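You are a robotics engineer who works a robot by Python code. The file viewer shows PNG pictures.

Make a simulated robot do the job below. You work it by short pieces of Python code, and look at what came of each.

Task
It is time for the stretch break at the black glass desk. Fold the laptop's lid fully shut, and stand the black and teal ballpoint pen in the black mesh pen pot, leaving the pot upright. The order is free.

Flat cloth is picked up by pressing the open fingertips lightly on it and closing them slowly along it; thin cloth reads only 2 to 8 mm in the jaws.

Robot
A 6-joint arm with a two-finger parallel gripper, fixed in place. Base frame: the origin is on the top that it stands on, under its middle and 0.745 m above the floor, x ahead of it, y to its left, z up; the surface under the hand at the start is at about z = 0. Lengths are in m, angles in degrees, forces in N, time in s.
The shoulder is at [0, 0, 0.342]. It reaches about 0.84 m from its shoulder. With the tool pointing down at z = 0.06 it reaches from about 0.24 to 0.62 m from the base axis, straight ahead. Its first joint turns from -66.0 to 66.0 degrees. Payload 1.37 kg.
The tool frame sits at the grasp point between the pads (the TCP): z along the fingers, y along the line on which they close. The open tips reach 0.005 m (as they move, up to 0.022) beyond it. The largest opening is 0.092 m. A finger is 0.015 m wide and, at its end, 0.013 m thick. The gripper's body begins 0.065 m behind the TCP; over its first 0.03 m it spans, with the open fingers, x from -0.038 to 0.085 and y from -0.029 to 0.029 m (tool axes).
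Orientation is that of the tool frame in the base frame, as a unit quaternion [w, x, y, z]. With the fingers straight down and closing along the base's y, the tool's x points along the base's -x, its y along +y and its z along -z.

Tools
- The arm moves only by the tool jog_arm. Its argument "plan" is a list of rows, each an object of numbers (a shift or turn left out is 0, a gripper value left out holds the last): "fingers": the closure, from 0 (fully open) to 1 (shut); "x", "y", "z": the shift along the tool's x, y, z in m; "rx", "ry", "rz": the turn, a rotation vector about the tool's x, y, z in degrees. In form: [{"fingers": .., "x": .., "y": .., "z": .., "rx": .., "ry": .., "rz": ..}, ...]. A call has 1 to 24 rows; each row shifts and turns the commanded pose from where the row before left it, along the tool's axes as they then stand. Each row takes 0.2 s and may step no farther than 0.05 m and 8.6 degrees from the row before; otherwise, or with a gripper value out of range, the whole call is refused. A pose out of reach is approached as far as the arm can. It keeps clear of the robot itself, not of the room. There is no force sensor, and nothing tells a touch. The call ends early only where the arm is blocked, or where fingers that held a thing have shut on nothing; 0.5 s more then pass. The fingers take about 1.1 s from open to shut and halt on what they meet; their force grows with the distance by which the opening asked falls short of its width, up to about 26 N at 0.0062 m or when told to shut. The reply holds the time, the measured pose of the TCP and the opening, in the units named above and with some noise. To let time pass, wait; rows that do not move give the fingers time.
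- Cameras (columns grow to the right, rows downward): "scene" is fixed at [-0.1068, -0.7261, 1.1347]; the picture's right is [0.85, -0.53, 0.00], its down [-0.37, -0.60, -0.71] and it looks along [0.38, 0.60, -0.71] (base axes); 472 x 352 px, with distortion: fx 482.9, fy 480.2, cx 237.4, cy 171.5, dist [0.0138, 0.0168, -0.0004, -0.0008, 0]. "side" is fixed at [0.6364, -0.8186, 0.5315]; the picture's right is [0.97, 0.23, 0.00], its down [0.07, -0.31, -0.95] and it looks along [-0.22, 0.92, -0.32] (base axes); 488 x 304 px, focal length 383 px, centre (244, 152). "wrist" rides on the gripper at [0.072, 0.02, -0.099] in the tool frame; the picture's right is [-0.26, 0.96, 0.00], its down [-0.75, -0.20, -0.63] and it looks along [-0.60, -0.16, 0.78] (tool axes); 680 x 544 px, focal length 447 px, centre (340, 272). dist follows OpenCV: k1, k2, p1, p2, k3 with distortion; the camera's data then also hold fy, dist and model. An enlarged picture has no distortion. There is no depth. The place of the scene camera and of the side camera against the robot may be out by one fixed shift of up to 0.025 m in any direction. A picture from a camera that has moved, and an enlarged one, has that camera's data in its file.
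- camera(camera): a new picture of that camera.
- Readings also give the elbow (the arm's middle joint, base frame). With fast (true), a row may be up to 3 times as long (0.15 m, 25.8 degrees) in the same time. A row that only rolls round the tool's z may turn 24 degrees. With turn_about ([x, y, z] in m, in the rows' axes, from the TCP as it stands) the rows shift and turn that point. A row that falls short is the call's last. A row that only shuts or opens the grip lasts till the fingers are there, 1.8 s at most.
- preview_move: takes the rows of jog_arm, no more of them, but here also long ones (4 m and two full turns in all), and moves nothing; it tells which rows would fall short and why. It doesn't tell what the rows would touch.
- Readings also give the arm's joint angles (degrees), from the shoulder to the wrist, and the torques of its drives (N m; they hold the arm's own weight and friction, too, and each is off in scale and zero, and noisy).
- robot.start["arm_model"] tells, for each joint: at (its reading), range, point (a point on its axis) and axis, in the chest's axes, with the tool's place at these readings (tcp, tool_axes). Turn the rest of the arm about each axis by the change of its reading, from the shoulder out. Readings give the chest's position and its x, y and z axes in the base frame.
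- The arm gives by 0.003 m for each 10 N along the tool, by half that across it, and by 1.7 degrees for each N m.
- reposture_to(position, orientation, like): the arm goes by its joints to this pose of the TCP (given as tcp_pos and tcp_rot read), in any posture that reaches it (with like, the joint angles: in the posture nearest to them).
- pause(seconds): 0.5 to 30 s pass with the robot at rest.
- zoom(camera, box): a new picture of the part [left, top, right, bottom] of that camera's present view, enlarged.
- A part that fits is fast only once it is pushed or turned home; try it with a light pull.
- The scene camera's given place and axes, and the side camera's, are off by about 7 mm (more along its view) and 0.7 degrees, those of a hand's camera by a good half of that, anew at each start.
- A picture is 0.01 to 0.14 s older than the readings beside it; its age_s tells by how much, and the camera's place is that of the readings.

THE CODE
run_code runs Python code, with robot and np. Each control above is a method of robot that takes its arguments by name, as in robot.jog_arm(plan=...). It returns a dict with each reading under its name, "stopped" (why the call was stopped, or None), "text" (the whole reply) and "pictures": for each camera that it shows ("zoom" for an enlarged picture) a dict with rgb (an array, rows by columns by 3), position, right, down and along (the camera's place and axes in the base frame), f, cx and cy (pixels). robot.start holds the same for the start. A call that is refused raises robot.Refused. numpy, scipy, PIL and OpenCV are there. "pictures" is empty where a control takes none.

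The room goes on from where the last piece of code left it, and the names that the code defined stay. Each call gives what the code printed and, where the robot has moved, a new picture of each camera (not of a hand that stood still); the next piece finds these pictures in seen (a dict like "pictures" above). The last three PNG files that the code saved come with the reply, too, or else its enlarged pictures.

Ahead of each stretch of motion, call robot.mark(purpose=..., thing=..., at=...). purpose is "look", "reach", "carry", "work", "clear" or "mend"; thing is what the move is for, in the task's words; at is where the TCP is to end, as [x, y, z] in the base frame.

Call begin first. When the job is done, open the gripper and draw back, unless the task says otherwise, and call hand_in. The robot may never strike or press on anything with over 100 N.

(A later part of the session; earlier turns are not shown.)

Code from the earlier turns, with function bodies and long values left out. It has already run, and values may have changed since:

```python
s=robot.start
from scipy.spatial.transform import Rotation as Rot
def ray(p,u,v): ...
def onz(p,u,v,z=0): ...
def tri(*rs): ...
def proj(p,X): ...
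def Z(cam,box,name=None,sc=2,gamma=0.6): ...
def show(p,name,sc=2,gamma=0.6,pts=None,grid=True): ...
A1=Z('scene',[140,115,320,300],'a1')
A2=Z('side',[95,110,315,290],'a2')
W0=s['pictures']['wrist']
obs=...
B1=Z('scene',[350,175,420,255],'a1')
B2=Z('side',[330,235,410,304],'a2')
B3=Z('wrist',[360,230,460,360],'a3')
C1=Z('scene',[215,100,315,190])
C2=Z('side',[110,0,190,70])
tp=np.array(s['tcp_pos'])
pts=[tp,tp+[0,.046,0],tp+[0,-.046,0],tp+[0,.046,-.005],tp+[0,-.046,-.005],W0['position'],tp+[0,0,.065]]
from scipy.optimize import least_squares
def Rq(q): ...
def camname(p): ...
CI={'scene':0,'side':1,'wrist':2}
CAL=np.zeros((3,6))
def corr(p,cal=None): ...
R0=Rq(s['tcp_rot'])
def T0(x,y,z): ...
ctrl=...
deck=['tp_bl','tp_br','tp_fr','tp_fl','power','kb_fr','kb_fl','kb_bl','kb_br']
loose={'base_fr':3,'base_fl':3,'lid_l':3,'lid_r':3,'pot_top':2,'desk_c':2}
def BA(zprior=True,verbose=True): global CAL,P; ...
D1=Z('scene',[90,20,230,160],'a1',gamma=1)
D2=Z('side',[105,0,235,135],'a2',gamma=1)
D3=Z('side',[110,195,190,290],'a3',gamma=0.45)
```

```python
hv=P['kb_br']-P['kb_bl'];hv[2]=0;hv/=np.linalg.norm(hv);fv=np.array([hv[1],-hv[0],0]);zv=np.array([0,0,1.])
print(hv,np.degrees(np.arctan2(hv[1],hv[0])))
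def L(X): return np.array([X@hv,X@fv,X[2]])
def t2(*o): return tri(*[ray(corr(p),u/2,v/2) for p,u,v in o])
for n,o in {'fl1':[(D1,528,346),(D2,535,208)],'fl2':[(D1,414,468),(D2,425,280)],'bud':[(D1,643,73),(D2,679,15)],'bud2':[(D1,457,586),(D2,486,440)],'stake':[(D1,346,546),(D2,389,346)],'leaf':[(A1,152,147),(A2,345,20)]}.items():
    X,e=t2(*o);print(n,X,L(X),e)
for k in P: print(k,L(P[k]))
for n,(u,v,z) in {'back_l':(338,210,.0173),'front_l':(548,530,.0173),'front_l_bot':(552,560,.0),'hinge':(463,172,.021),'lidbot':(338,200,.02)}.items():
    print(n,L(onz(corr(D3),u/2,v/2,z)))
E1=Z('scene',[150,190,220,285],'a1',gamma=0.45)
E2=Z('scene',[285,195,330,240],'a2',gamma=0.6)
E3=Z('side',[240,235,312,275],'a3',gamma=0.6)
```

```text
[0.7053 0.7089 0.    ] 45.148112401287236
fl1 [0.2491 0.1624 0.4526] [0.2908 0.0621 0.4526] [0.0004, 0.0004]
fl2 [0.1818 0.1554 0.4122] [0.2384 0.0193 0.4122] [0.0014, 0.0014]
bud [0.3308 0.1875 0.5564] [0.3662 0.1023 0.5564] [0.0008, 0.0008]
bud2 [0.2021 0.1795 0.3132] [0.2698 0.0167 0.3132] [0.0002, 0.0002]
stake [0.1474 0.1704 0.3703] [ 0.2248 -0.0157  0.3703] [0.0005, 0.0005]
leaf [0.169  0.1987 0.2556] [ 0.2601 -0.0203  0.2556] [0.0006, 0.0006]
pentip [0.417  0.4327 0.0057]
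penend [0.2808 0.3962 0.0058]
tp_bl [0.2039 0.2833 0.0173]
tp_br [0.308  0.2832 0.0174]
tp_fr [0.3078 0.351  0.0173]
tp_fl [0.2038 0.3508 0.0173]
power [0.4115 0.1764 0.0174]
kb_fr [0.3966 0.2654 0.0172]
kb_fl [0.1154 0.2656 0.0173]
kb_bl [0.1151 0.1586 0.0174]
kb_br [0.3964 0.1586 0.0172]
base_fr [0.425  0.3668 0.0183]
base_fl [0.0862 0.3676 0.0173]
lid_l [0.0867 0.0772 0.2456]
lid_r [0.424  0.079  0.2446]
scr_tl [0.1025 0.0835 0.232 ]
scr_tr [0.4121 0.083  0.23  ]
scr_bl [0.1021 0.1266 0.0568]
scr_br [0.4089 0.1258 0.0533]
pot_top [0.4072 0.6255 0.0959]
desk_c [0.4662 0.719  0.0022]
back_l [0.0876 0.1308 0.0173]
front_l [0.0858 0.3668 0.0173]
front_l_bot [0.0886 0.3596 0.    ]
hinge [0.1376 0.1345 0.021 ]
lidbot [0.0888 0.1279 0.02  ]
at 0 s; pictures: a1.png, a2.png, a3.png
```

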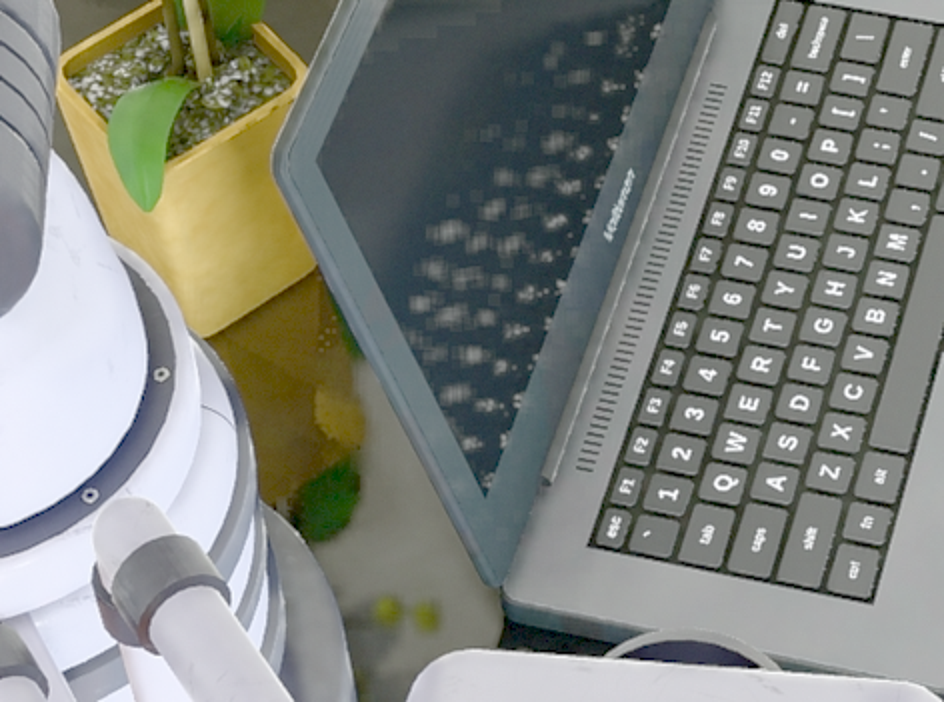

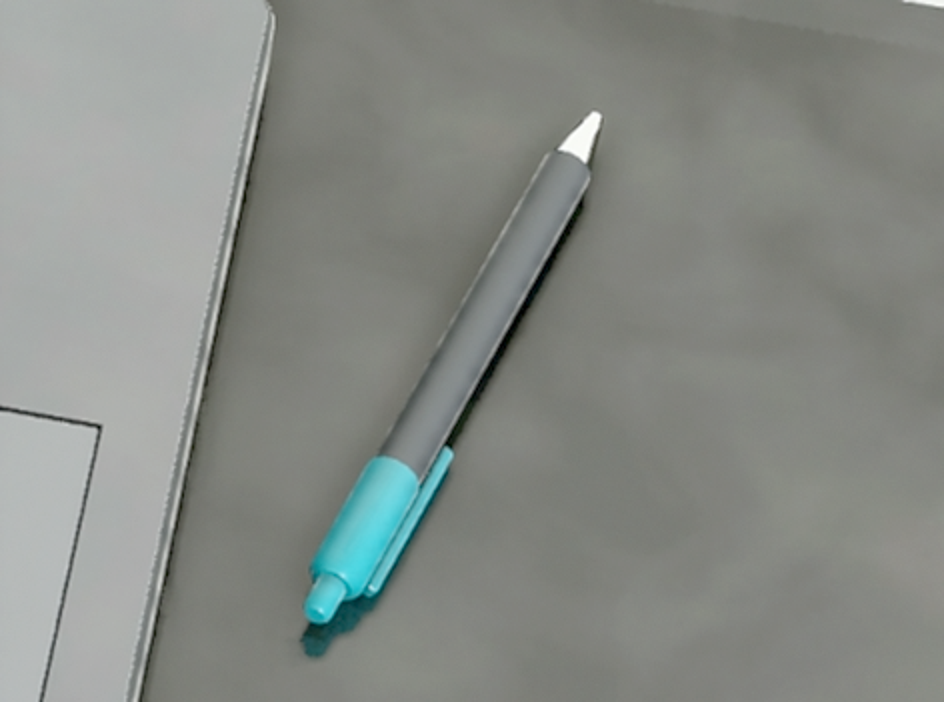

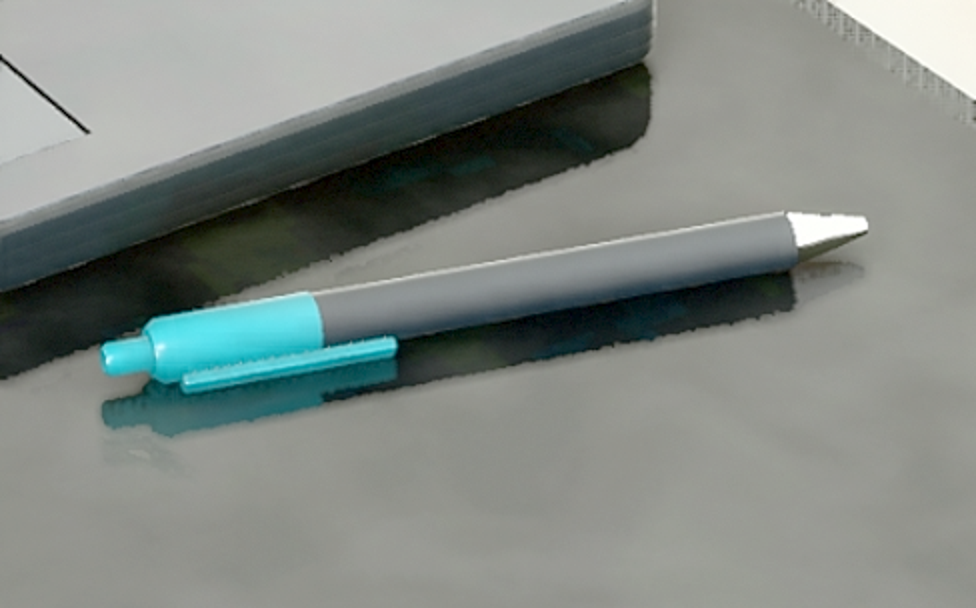

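```python
from scipy.spatial.transform import Slerp
from math import comb
def Wd(h,f,z): return h*hv+f*fv+z*zv
cmd=[np.array(s['tcp_pos']),Rq([0,0,1,0])]
def rows_for(poses,start=None,fingers=None):
    p,R=start or cmd;rows=[]
    for i,(q,S) in enumerate(poses):
        d=R.T@(q-p);r=np.degrees(Rot.from_matrix(R.T@S).as_rotvec())
        row=dict(zip(['x','y','z','rx','ry','rz'],[float(round(v,5)) for v in (*d,*r)]))
        if fingers is not None:
            g=fingers[i] if np.ndim(fingers) else fingers
            if g is not None: row['fingers']=float(g)
        rows.append(row);p,R=q,S
    return rows
def stat(rows):
    return len(rows),max(np.linalg.norm([r['x'],r['y'],r['z']]) for r in rows),max(np.linalg.norm([r['rx'],r['ry'],r['rz']]) for r in rows)
def go(poses,fingers=None):
    global cmd,last
    rows=rows_for(poses,fingers=fingers)
    last=robot.jog_arm(plan=rows);print(last['text'])
    cmd=[poses[-1][0].copy(),poses[-1][1].copy()]
    print('err',np.array(last['tcp_pos'])-cmd[0],np.degrees(Rot.from_matrix(cmd[1].T@Rq(last['tcp_rot'])).as_rotvec()))
    return last
def bez(cp,R0_,R1_,n,ease=0.25,rspan=(0,1)):
    cp=np.array(cp);m=len(cp)-1;t=np.linspace(0,1,400)
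    C=sum(comb(m,i)*((1-t)**(m-i)*t**i)[:,None]*cp[i] for i in range(m+1))
    sl=np.r_[0,np.cumsum(np.linalg.norm(np.diff(C,axis=0),axis=1))];sl/=sl[-1]
    u=prof(n,ease);S=Slerp([0,1],Rot.from_matrix([R0_,R1_]))
    return [(np.array([np.interp(a,sl,C[:,k]) for k in range(3)]),S(np.clip((a-rspan[0])/(rspan[1]-rspan[0]),0,1)).as_matrix()) for a in u]
def prof(n,ease=0.25):
    c=(np.arange(n)+.5)/n;v=np.minimum(1,np.minimum(c,1-c)/ease*.8+.2);u=np.cumsum(v);return u/u[-1]
AM=s['arm_model'];CH=np.array([0,0,.342])
def fk(q):
    R=np.eye(3);t=np.zeros(3);pts=[]
    for i in range(7):
        a=np.array(AM['axis'][i]);p=np.array(AM['point'][i]);pts.append(R@p+t+CH)
        if not a.any(): continue
        Ri=Rot.from_rotvec(a/np.linalg.norm(a)*np.radians(q[i]-AM['at'][i])).as_matrix()
        t=t+R@(p-Ri@p);R=R@Ri
    return R@np.array(AM['tcp'])+t+CH,R@np.array(AM['tool_axes']).T,pts
def ik(p,R,q0):
    idx=[0,1,3,4,5,6]
    def f(x):
        q=np.zeros(7);q[idx]=x;a,B,_=fk(q)
        return np.r_[(a-p)*10,Rot.from_matrix(R.T@B).as_rotvec(),1e-6*(x-np.array(q0)[idx])]
    o=least_squares(f,np.array(q0,float)[idx]);q=np.zeros(7);q[idx]=o.x;return q,np.linalg.norm(o.fun[:6])
HF,HZ,LL=0.133,0.0205,0.233
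def lidpose(th,al,h=0.218,d=0.028,gap=0,back=0):
    t=np.radians(th);ph=np.radians(90-al)
    e=np.array([HF,HZ])+LL*np.array([np.cos(t),np.sin(t)])+0.003*np.array([-np.sin(t),np.cos(t)])
    a=min(t,ph);K=e-d*np.array([np.cos(a),np.sin(a)])
    up=np.array([np.cos(ph),np.sin(ph)]);fr=np.array([np.sin(ph),-np.cos(ph)])
    T=K+(0.022+back)*up-(0.013+gap)*fr
    z=-(up[0]*fv+up[1]*zv);x=-hv
    return Wd(h,*T),np.array([x,np.cross(z,x),z]).T
pre=lidpose(103.7,30,gap=0.013,back=0.05)
print(pre[0],L(pre[0]))
path1=bez([cmd[0],pre[0]-0.09*pre[1][:,2],pre[0]],cmd[1],pre[1],12)
print(stat(rows_for(path1)))
arc=[lidpose(103.7,30,gap=0.013)]+[lidpose(t,np.interp(t,[30,103.7],[0,30])) for t in np.linspace(103.7,0,10)]
print(robot.preview_move(plan=rows_for(path1+arc))['text'])
q=s['joint angles']
for p,R in path1+arc:
    q,e=ik(p,R,q);print(L(p),q.round(0),round(e,4),'wrist',fk(q)[2][5])
```

```text
[0.2065 0.1021 0.2973] [0.218  0.0744 0.2973]
(12, np.float64(0.03397767649501655), np.float64(5.600921832386165))
every row is in reach
[0.1163 0.3247 0.4464] [ 26.   6.   0. 101.   1.  74. -27.] 0.0 wrist [ 0.3136 -0.1499  0.6404]
[0.1248 0.3073 0.4401] [ 24.   5.   0. 104.   2.  73. -29.] 0.0 wrist [ 0.3101 -0.1374  0.6339]
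[0.137  0.2822 0.4307] [ 21.   4.   0. 107.   4.  73. -31.] 0.0 wrist [ 0.3054 -0.1193  0.6237]
[0.1507 0.2534 0.4191] [ 18.   3.   0. 112.   6.  72. -33.] 0.0 wrist [ 0.3005 -0.0983  0.6107]
[0.164  0.2247 0.4066] [ 15.   2.   0. 116.   9.  71. -36.] 0.0 wrist [ 0.2961 -0.077   0.5962]
[0.1767 0.1963 0.393 ] [ 11.   2.   0. 119.  12.  70. -38.] 0.0 wrist [ 0.2921 -0.0557  0.5801]
[0.1888 0.1682 0.378 ] [  7.   2.   0. 123.  14.  68. -41.] 0.0 wrist [ 0.2884 -0.0344  0.5621]
[0.1997 0.1408 0.3612] [  3.   3.   0. 127.  18.  66. -44.] 0.0 wrist [ 0.2849 -0.0135  0.5417]
[0.2091 0.1145 0.342 ] [ -1.   5.   0. 130.  21.  63. -48.] 0.0 wrist [0.2814 0.0064 0.5184]
[0.2152 0.0934 0.3224] [ -4.   8.   0. 133.  25.  60. -52.] 0.0 wrist [0.2783 0.0217 0.4949]
[0.2176 0.0805 0.3068] [ -6.  10.   0. 135.  27.  57. -57.] 0.0 wrist [0.2763 0.0302 0.4764]
[0.218  0.0744 0.2973] [ -7.  11.   0. 136.  29.  55. -59.] 0.0 wrist [0.2752 0.0337 0.4653]
[0.218  0.0494 0.254 ] [-11.  17.   0. 142.  36.  44. -65.] 0.0 wrist [0.2575 0.0513 0.422 ]
[0.218  0.0606 0.2475] [ -9.  19.   0. 141.  36.  44. -67.] 0.0 wrist [0.2655 0.0434 0.4155]
[0.218  0.1068 0.2534] [ -4.  19.   0. 137.  27.  45. -64.] 0.0 wrist [0.2883 0.0207 0.4287]
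[0.218  0.1536 0.2499] [  0.  20.   0. 132.  21.  44. -62.] 0.0 wrist [ 0.311  -0.0019  0.4314]
[0.218  0.1968 0.2378] [  4.  24.   0. 128.  16.  41. -62.] 0.0 wrist [ 0.331  -0.0217  0.4244]
[0.218  0.2318 0.2193] [  6.  27.   0. 126.  12.  36. -61.] 0.0 wrist [ 0.3449 -0.0356  0.4096]
[0.218  0.2626 0.1936] [  7.  32.   0. 124.   8.  30. -60.] 0.0 wrist [ 0.3556 -0.0462  0.3863]
[0.218  0.2878 0.1617] [  8.  37.   0. 123.   3.  22. -56.] 0.0 wrist [ 0.3622 -0.0529  0.3556]
[0.218  0.3075 0.1255] [ 10.  43.   0. 120.  -0.  16. -55.] 0.0 wrist [ 0.3717 -0.0623  0.3195]
[0.218  0.3203 0.0864] [ 11.  50.   0. 117.  -0.  13. -56.] 0.0 wrist [ 0.3808 -0.0713  0.2804]
[0.218  0.325  0.0455] [ 11.  57.   0. 114.  -0.   9. -56.] 0.0 wrist [ 0.3841 -0.0746  0.2395]
at 0 s; pictures: scene, wrist, side
```

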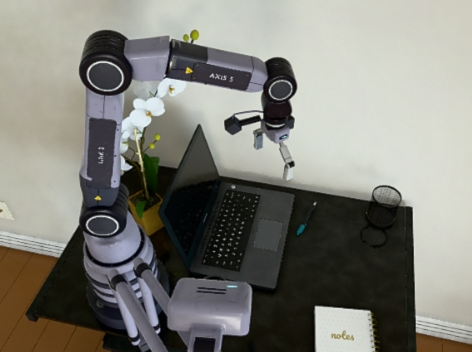

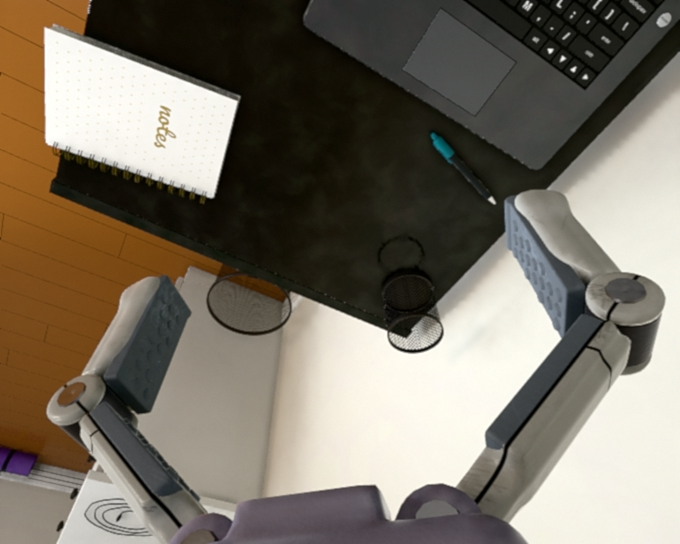

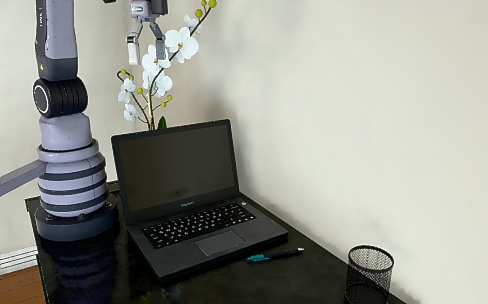

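```python
hook=lidpose(103.7,30,gap=0.008)
robot.mark(purpose='reach',thing="laptop's lid",at=hook[0].round(4).tolist())
r1=go(path1,fingers=1.0)
```

```text
time: 2.9
tcp_pos: [0.2059, 0.1027, 0.2983]
tcp_rot: [-0.1, -0.369, 0.893, 0.239]
width: 0.0003
joint angles: [-7.2, 11.2, 0.0, 136.2, 28.5, 55.6, -58.7]
joint torques: [-0.14, -5.93, -0.21, -2.04, 0.17, 0.42, 0.08]
elbow: [0.0984, 0.0099, 0.6897]
joints allow a turn about the tool's z of: [230.0, -110.0]
chest position: [-0.001, -0.0002, 0.3424]
chest axes: [[1.0, 0.0, 0.0], [0.0, 1.0, 0.0], [0.0, 0.0, 1.0]]
err [-0.0006  0.0006  0.001 ] [-0.0194  0.004   0.247 ]
at 3 s; pictures: scene, wrist, side
```

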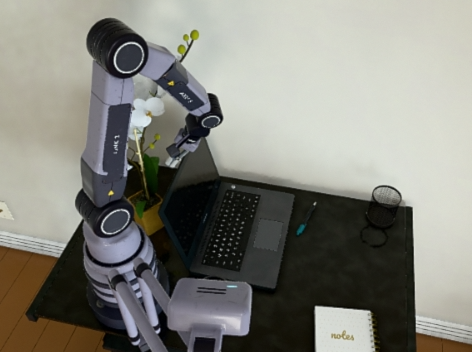

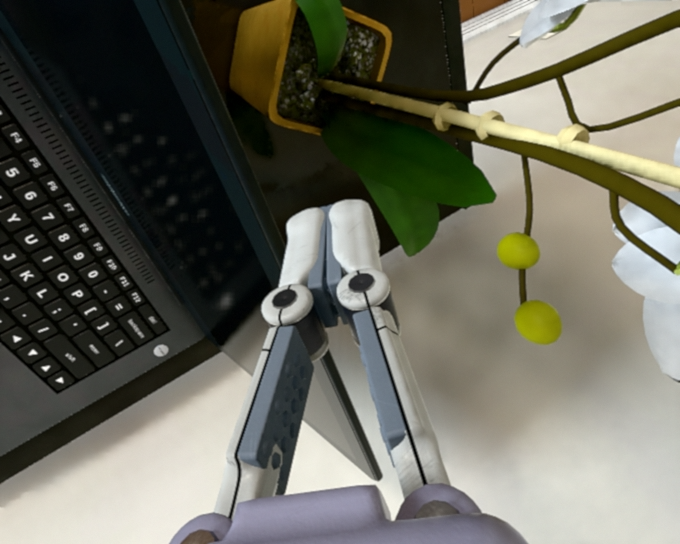

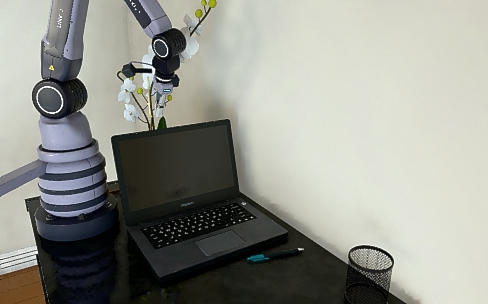

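```python
W1=seen['wrist']
t=np.radians(103.7);e=np.array([HF,HZ])+LL*np.array([np.cos(t),np.sin(t)])+0.003*np.array([-np.sin(t),np.cos(t)])
pts=[Wd(h,*e) for h in np.linspace(.087,.424,15)]+[P[k] for k in ('power','kb_br','kb_fr','scr_tr','scr_br')]+[cmd[0]+cmd[1]@np.array([.007,y,.022]) for y in (-.013,0,.013)]
show(corr(W1),'a1',pts=pts)
```

```text
at 3 s; pictures: a1.png
```

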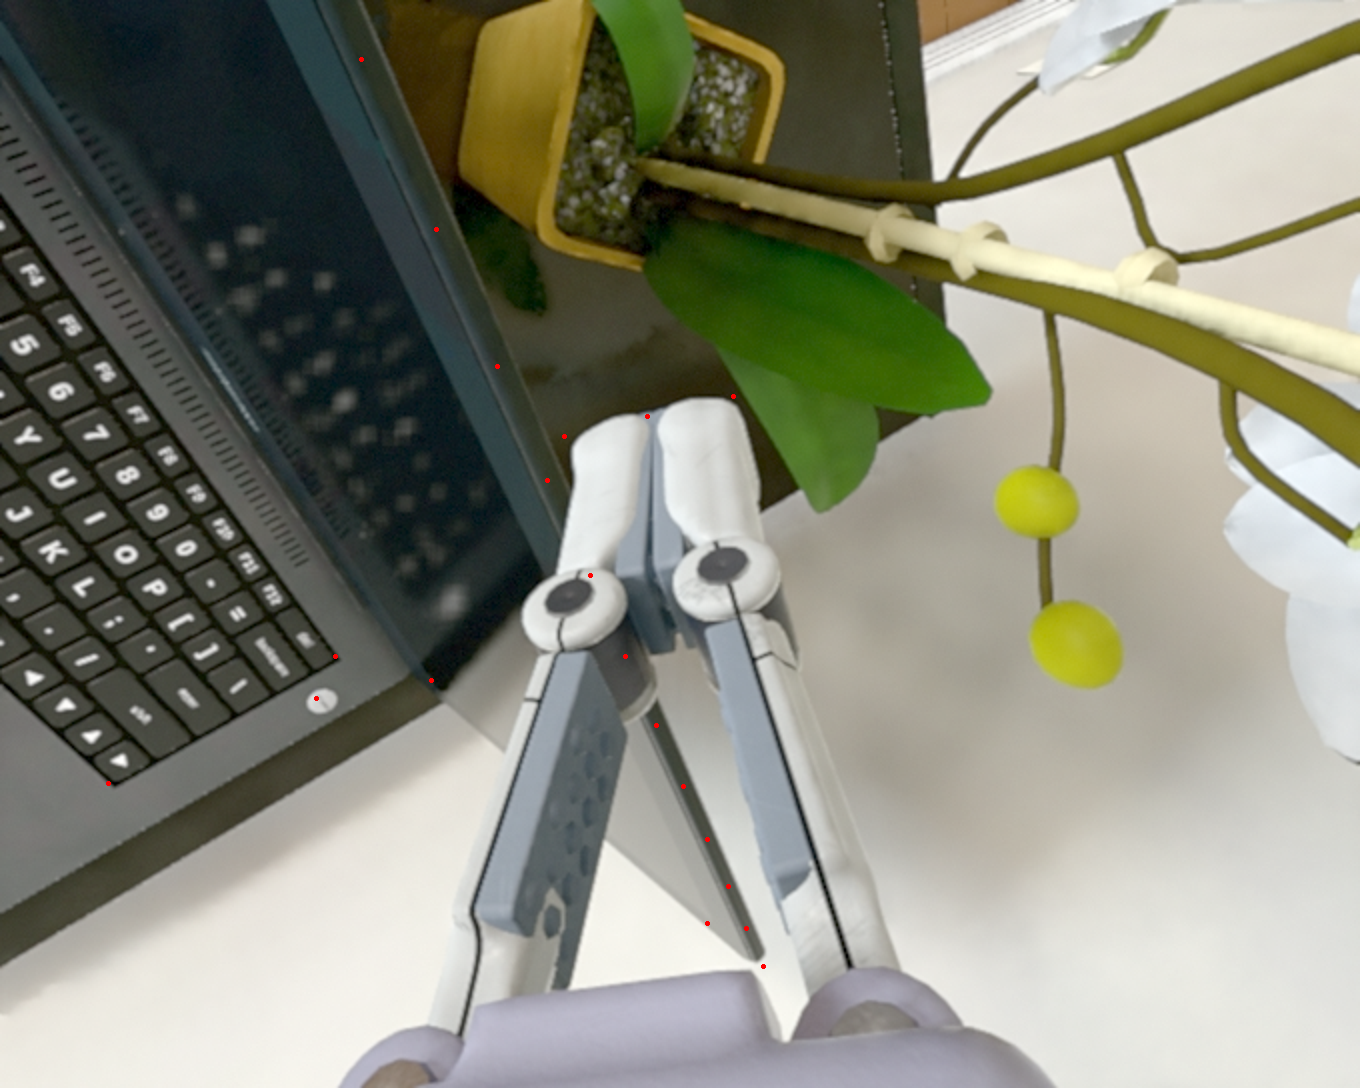

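```python
obs['power'].append((W1,322,701));obs['kb_br'].append((W1,340,659));obs['kb_fr'].append((W1,115,787))
ins=[lidpose(103.7,30,gap=g,back=b) for g,b in ((.013,.038),(.013,.016),(.011,.004),(.008,0))]
r2=go(ins)
def al(t): return np.interp(t,[30,103.7],[0,30])
robot.mark(purpose='work',thing="laptop's lid",at=lidpose(0,0)[0].round(4).tolist())
ths=[103.5,102,99.5,96,92,87.5,83,78.5,74,69.5,65,61.5,60]
r3=go([lidpose(t,al(t),gap=0.001) for t in ths])
```

```text
time: 4.2
tcp_pos: [0.1922, 0.1182, 0.2519]
tcp_rot: [-0.1, -0.369, 0.893, 0.239]
width: 0.0003
joint angles: [-10.7, 17.9, 0.0, 141.8, 36.1, 44.3, -65.6]
joint torques: [0.22, -6.1, -0.11, -1.17, 0.12, 0.39, 0.01]
elbow: [0.1349, 0.0264, 0.6754]
joints allow a turn about the tool's z of: [230.0, -100.0]
chest position: [-0.001, -0.0002, 0.3424]
chest axes: [[1.0, 0.0, 0.0], [0.0, 1.0, 0.0], [0.0, 0.0, 1.0]]
err [0.0004 0.0015 0.0004] [-0.0194  0.004   0.247 ]
time: 7.2
tcp_pos: [0.3136, -0.002, 0.2254]
tcp_rot: [-0.038, -0.383, 0.918, 0.099]
width: 0.0003
joint angles: [5.4, 26.3, 0.0, 126.3, 13.1, 37.5, -61.7]
joint torques: [0.56, -8.4, -0.1, -1.71, -0.07, 0.02, -0.01]
elbow: [0.1845, -0.0172, 0.6511]
joints allow a turn about the tool's z of: [230.0, -110.0]
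chest position: [-0.001, -0.0002, 0.3424]
chest axes: [[1.0, 0.0, 0.0], [0.0, 1.0, 0.0], [0.0, 0.0, 1.0]]
err [0.0011 0.0013 0.0014] [ 0.0458 -0.3167 -0.1787]
at 7 s; pictures: scene, wrist, side
```

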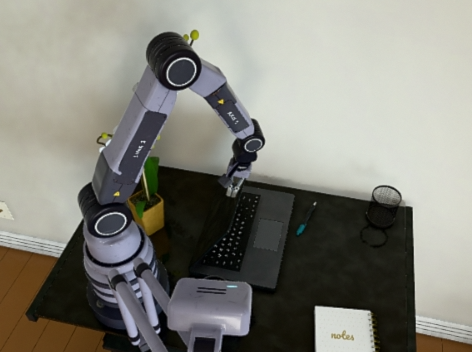

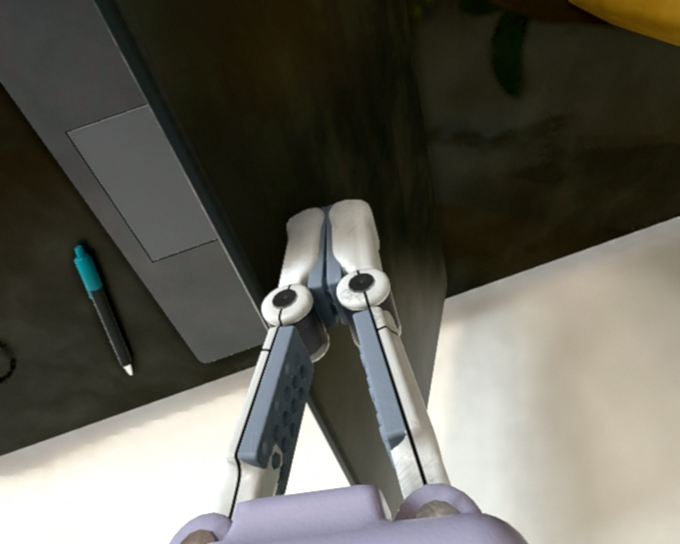

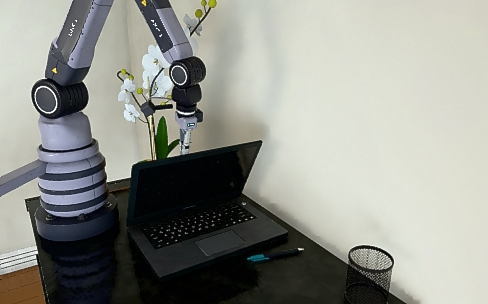

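```python
W2=seen['wrist']
F2=Z('wrist',[30,90,260,390],'a1')
ths=60-(60-3)*prof(14,.25)
r4=go([lidpose(t,al(t),gap=0.001) for t in ths])
G1=Z('side',[110,185,310,295],'a2',gamma=0.5)
G2=Z('side',[140,245,220,295],'a3',gamma=0.45)
```

```text
time: 10.5
tcp_pos: [0.3832, -0.0726, 0.0568]
tcp_rot: [0.0, -0.384, 0.923, 0.0]
width: 0.0003
joint angles: [10.8, 55.0, 0.0, 114.8, 0.0, 10.3, -56.0]
joint torques: [0.17, -10.92, -0.1, -1.28, -0.04, 0.06, -0.01]
elbow: [0.303, -0.0607, 0.5226]
joints allow a turn about the tool's z of: [230.0, -120.0]
chest position: [-0.001, -0.0002, 0.3424]
chest axes: [[1.0, 0.0, 0.0], [0.0, 1.0, 0.0], [0.0, 0.0, 1.0]]
err [0.0001 0.0011 0.0006] [ 0.      0.     -0.0299]
at 10 s; pictures: scene, wrist, side, a1.png, a2.png, a3.png
```

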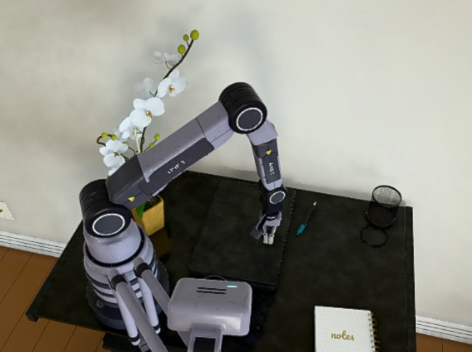

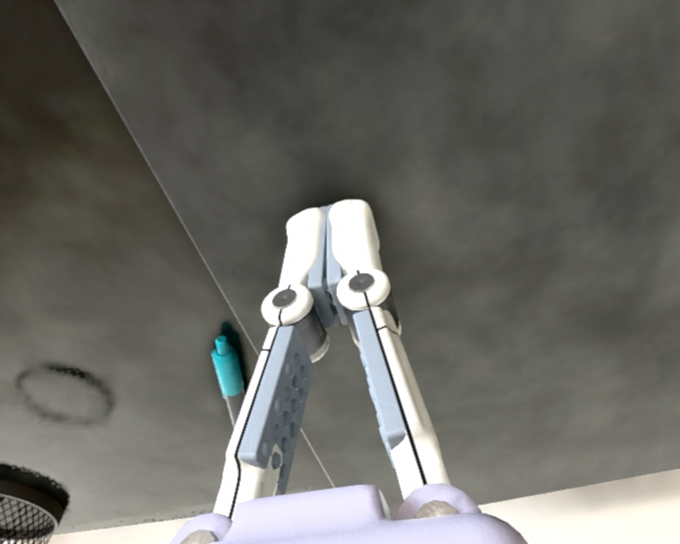

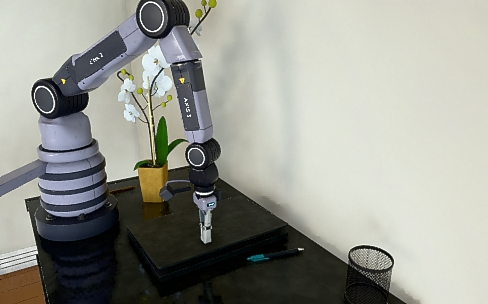

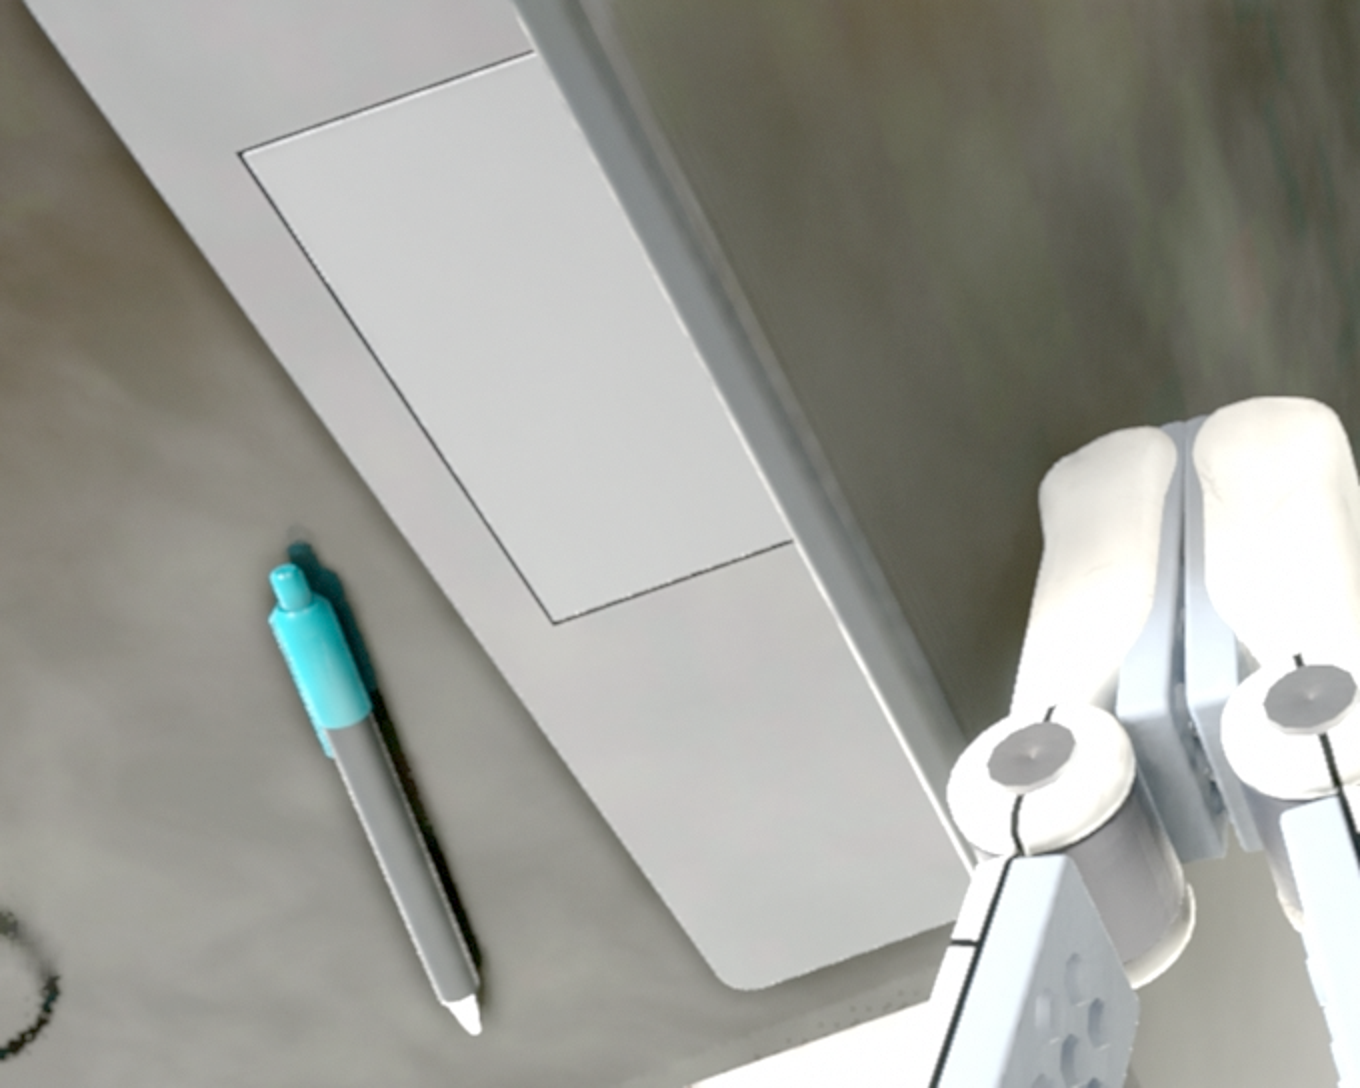

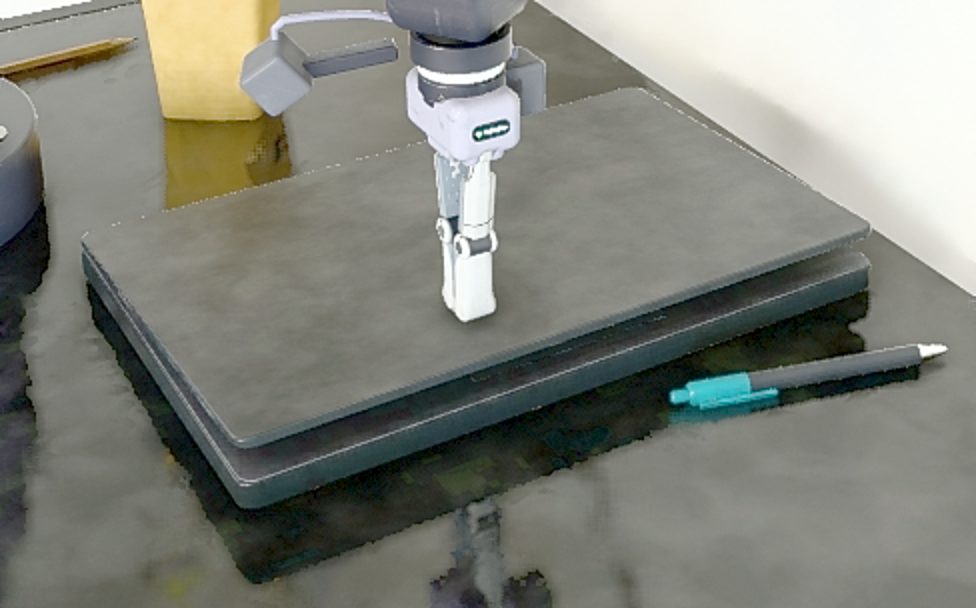

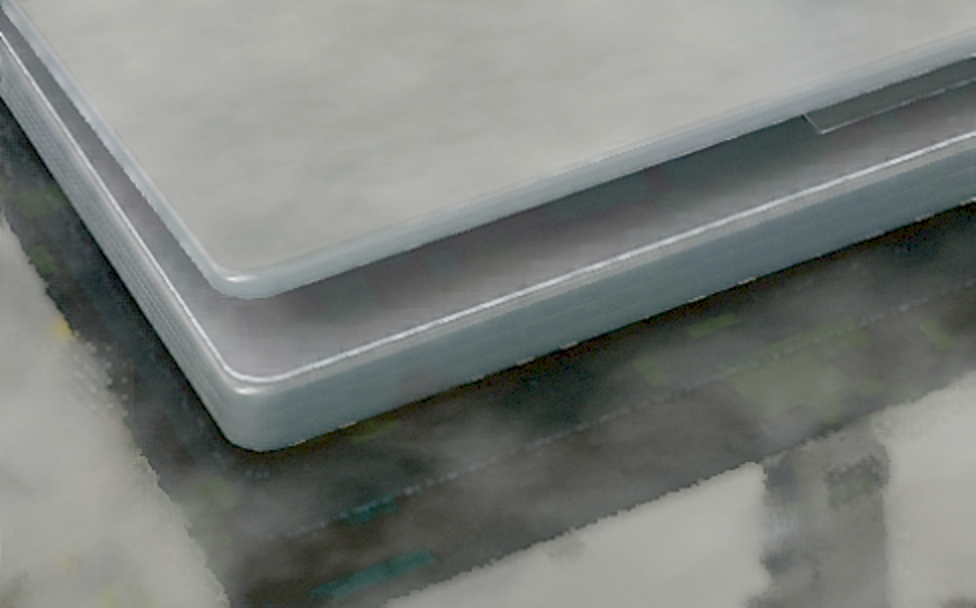

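```python
c=Wd(0.089,0.364,0)
for z in (0,.005,.01,.0173,.02,.025,.03,.035,.04,.045): print(z,proj(corr(G2),c+z*zv)*2)
G3=Z('side',[180,210,240,250])
tp4=np.array(r4['tcp_pos']);R4=Rq(r4['tcp_rot'])
show(corr(G3),'a1',pts=[tp4+R4@np.array([x,y,.022]) for x in (-.0075,.0075) for y in (-.012,0,.012)])
G4=Z('scene',[245,210,295,255])
show(corr(G4),'a2',pts=[tp4+R4@np.array([x,y,.022]) for x in (-.0075,.0075) for y in (-.012,0,.012)])
W3=seen['wrist'];F3=Z('wrist',[170,310,290,420],'a3')
```

```text
0 [256.157  469.2749]
0.005 [254.0632 444.6799]
0.01 [251.9609 419.9838]
0.0173 [248.876  383.7447]
0.02 [247.7303 370.286 ]
0.025 [245.6018 345.283 ]
0.03 [243.4646 320.1765]
0.035 [241.3185 294.9657]
0.04 [239.1634 269.6501]
0.045 [236.9994 244.229 ]
at 10 s; pictures: a1.png, a2.png, a3.png
```

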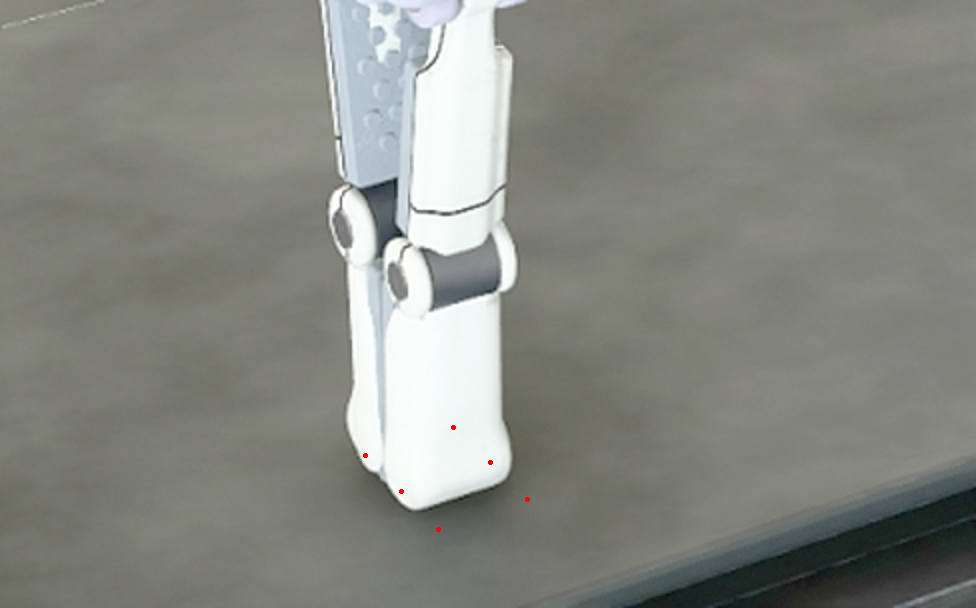

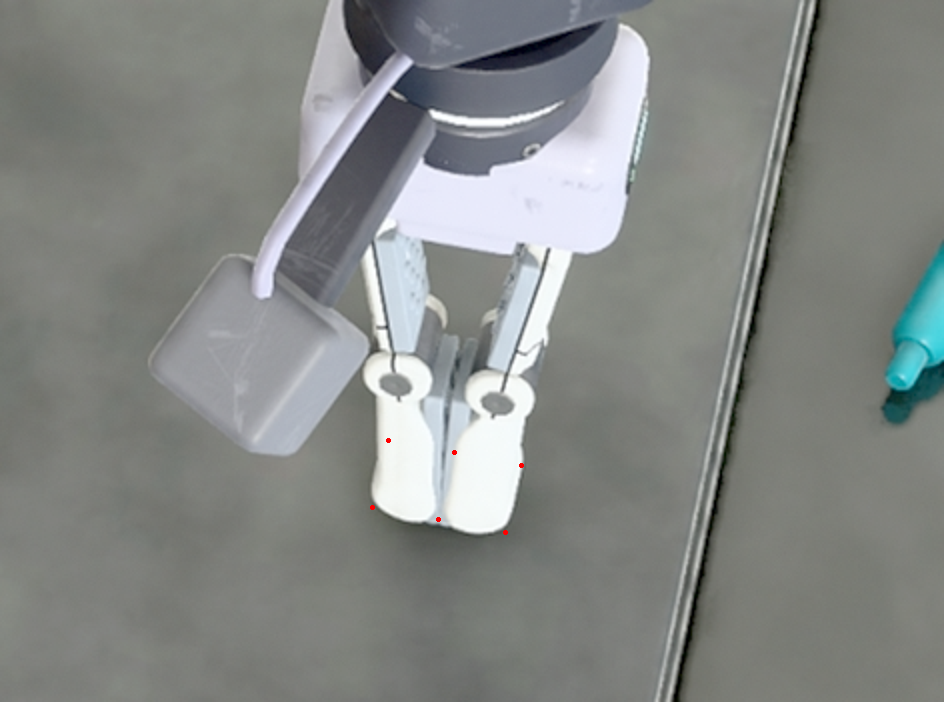

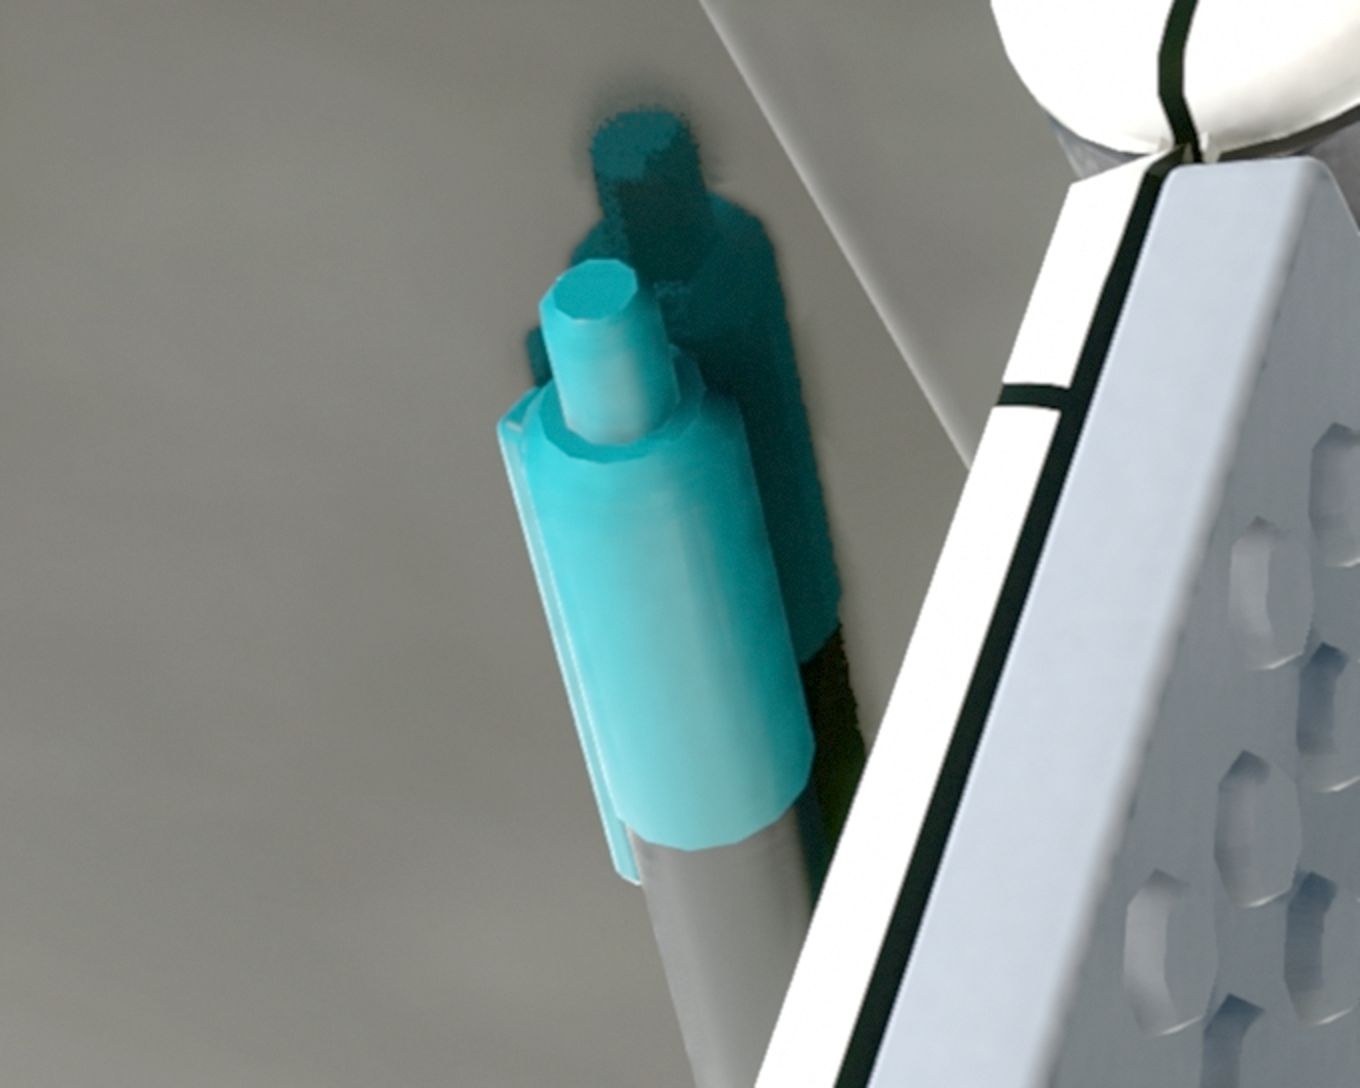

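```python
p0=cmd[0].copy();p1=p0+0.0008*fv-0.0152*zv
robot.mark(purpose='work',thing="laptop's lid",at=p1.round(4).tolist())
r5=go([(p0+(p1-p0)*a,cmd[1]) for a in (.3,.6,.8,.92,1)])
G1=Z('side',[110,185,310,295],'a2',gamma=0.5)
G5=Z('side',[140,245,220,295],'a3',gamma=0.45)
```

```text
time: 11.5
tcp_pos: [0.385, -0.0724, 0.0451]
tcp_rot: [0.0, -0.384, 0.923, 0.0]
width: 0.0003
joint angles: [10.8, 56.9, 0.0, 113.9, -0.1, 9.2, -56.0]
joint torques: [0.25, -7.72, -0.11, -1.64, 0.04, -0.41, -0.04]
elbow: [0.3117, -0.0571, 0.5119]
joints allow a turn about the tool's z of: [230.0, -120.0]
chest position: [-0.001, -0.0002, 0.3424]
chest axes: [[1.0, 0.0, 0.0001], [0.0, 1.0, 0.0], [-0.0001, 0.0, 1.0]]
err [0.0013 0.0018 0.0041] [ 0.      0.     -0.0299]
at 12 s; pictures: scene, wrist, side, a2.png, a3.png
```

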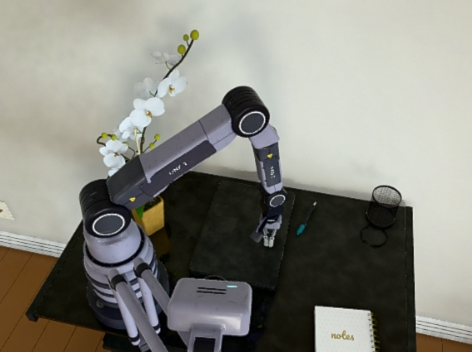

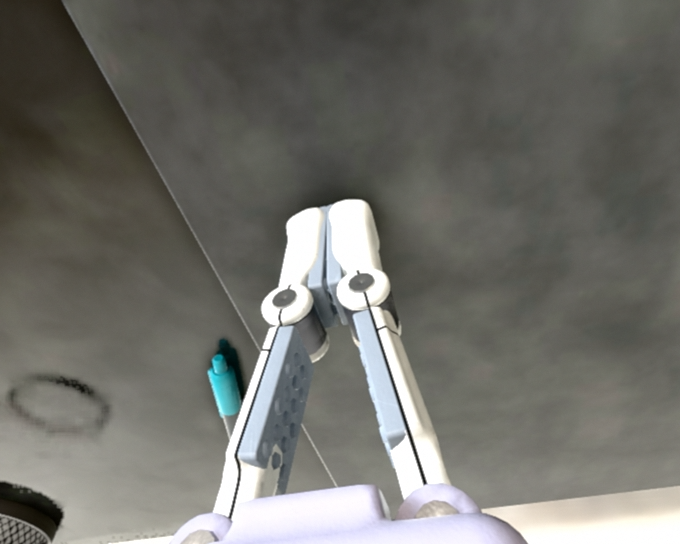

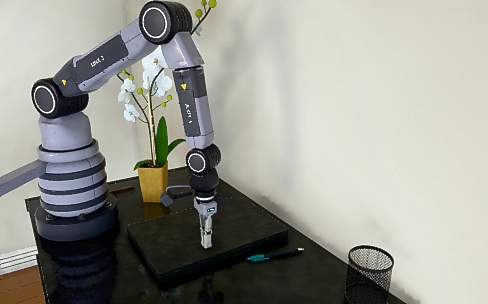

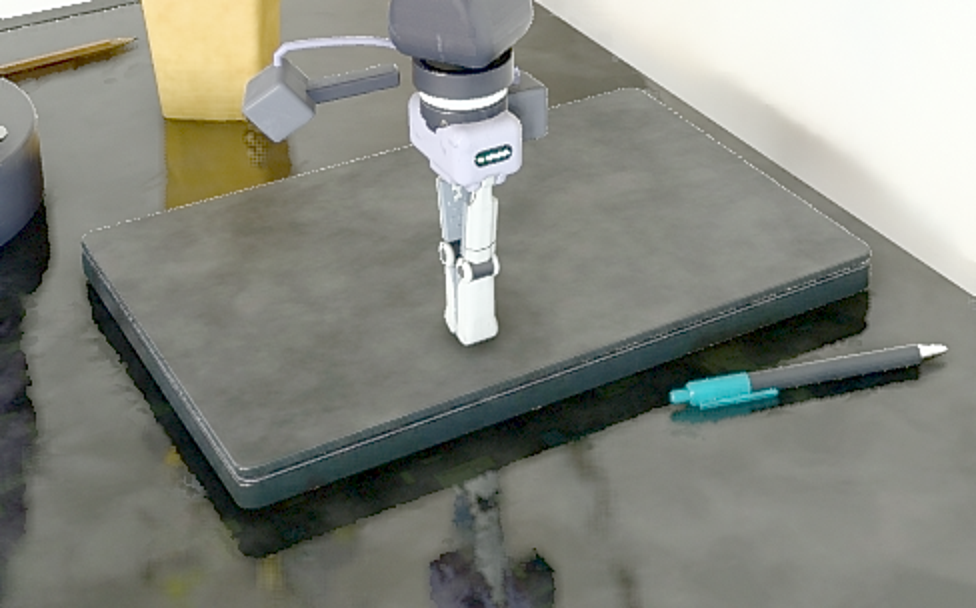

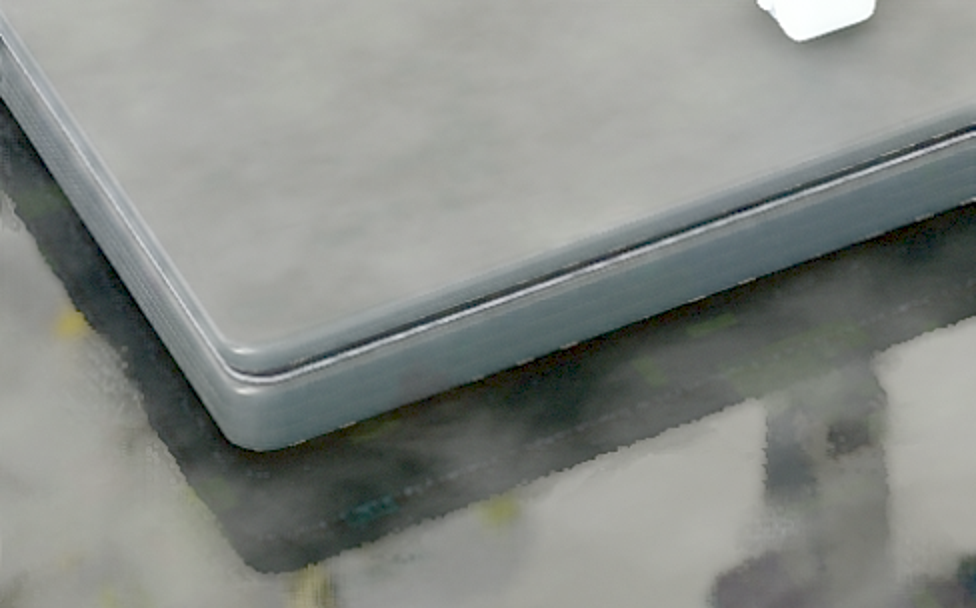

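```python
G6=Z('side',[118,218,178,288],'a1',gamma=0.4)
obs['pentip']=[(E2,596,113),(E3,868,224),(W0,991,408),(F2,476,1031)]
obs['penend']=[(E2,316,615),(E3,107,359),(W0,864,267),(F2,285,571),(F3,595,290)]
obs['tp_fl'].append((F2,239,153));obs['tp_fr'].append((F2,554,623))
ctrl+= [(tp4+R4@np.array([.007,0,.022]),G3,385,483),(tp4+R4@np.array([.007,0,.022]),G4,439,525),(tp4+R4@np.array([.007,0,.022]),W3,655,410)]
BA(False);BA(True)
```

```text
cost 20.44481061487373 175
[[-0.008   0.0048  0.0186]
 [-0.0013  0.0121  0.0185]
 [ 0.0022 -0.0031  0.0053]] [[-0.2887 -0.312   0.0325]
 [-0.033   0.7759  0.1162]
 [-0.0797  0.2247  0.1726]]
pentip [ 0.6041 -0.0079  0.0027] [0.0003, 0.0004, 0.0008, 0.0003]
penend [ 0.4824 -0.0783  0.0034] [0.0002, 0.0006, 0.0006, 0.0003, 0.0004]
tp_bl [ 0.3464 -0.0532  0.0145] [0.0004, 0.0005, 0.0008]
tp_br [0.4206 0.021  0.0146] [0.0004, 0.0001, 0.0004]
tp_fr [ 0.4685 -0.0276  0.0146] [0.0009, 0.0004, 0.0004, 0.0002]
tp_fl [ 0.3944 -0.1016  0.0145] [0.0009, 0.0011, 0.0003, 0.0001]
power [0.4185 0.1713 0.0146] [0.0003, 0.0002, 0.0004, 0.0004]
kb_fr [0.4712 0.097  0.0145] [0.0004, 0.0006, 0.0002, 0.0003]
kb_fl [ 0.2707 -0.1037  0.0145] [0.0, 0.0]
kb_bl [ 0.1945 -0.0278  0.0146] [0.0007, 0.0007]
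kb_br [0.3949 0.1729 0.0144] [0.0004, 0.0004, 0.0002]
base_fr [0.5634 0.0448 0.0158] [0.0013, 0.0009, 0.0014]
base_fl [ 0.3225 -0.1971  0.0143] [0.0007, 0.0012, 0.0016]
lid_l [0.1159 0.0097 0.2439] [0.0012, 0.0012]
lid_r [0.3577 0.2483 0.2437] [0.0006, 0.0006]
scr_tl [0.1317 0.0164 0.2303] [0.0001, 0.0001]
scr_tr [0.352  0.2371 0.229 ] [0.0001, 0.0001]
scr_bl [ 0.1624 -0.0141  0.0539] [0.0004, 0.0004]
scr_br [0.3806 0.2049 0.051 ] [0.0023, 0.0023]
pot_top [ 0.7344 -0.1524  0.0941] [0.0005, 0.0006, 0.0003]
desk_c [ 0.8437 -0.1767 -0.0008] [0.0, 0.0]
cost 21.30181177877153 177
[[-0.008   0.0048  0.0194]
 [-0.0011  0.012   0.0194]
 [ 0.0022 -0.0031  0.0051]] [[-0.2884 -0.314   0.0257]
 [-0.0233  0.7442  0.1104]
 [-0.0868  0.1991  0.1739]]
pentip [ 0.6036 -0.0082  0.0035] [0.0003, 0.0004, 0.0009, 0.0003]
penend [ 0.4821 -0.0785  0.0041] [0.0002, 0.0006, 0.0006, 0.0004, 0.0005]
tp_bl [ 0.3462 -0.0535  0.0151] [0.0004, 0.0005, 0.0007]
tp_br [0.4203 0.0207 0.0152] [0.0004, 0.0001, 0.0004]
tp_fr [ 0.4683 -0.0278  0.0152] [0.0009, 0.0004, 0.0004, 0.0002]
tp_fl [ 0.3942 -0.1018  0.0152] [0.0009, 0.001, 0.0002, 0.0001]
power [0.4182 0.1709 0.0153] [0.0003, 0.0001, 0.0004, 0.0004]
kb_fr [0.4709 0.0966 0.0151] [0.0004, 0.0006, 0.0002, 0.0003]
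kb_fl [ 0.2707 -0.1039  0.0151] [0.0, 0.0]
kb_bl [ 0.1945 -0.028   0.0152] [0.0007, 0.0007]
kb_br [0.3947 0.1724 0.0151] [0.0004, 0.0004, 0.0002]
base_fr [0.563  0.0444 0.0165] [0.0012, 0.0009, 0.0014]
base_fl [ 0.3224 -0.1972  0.0149] [0.0007, 0.0011, 0.0015]
lid_l [0.116  0.0094 0.2442] [0.0012, 0.0012]
lid_r [0.3574 0.2477 0.2441] [0.0005, 0.0005]
scr_tl [0.1318 0.0161 0.2306] [0.0001, 0.0001]
scr_tr [0.3518 0.2365 0.2294] [0.0001, 0.0001]
scr_bl [ 0.1624 -0.0144  0.0544] [0.0004, 0.0004]
scr_br [0.3803 0.2043 0.0516] [0.0022, 0.0022]
pot_top [ 0.7338 -0.1526  0.0947] [0.0005, 0.0005, 0.0003]
desk_c [ 0.8428 -0.1769  0.0003] [0.0, 0.0]
at 12 s; pictures: a1.png
```

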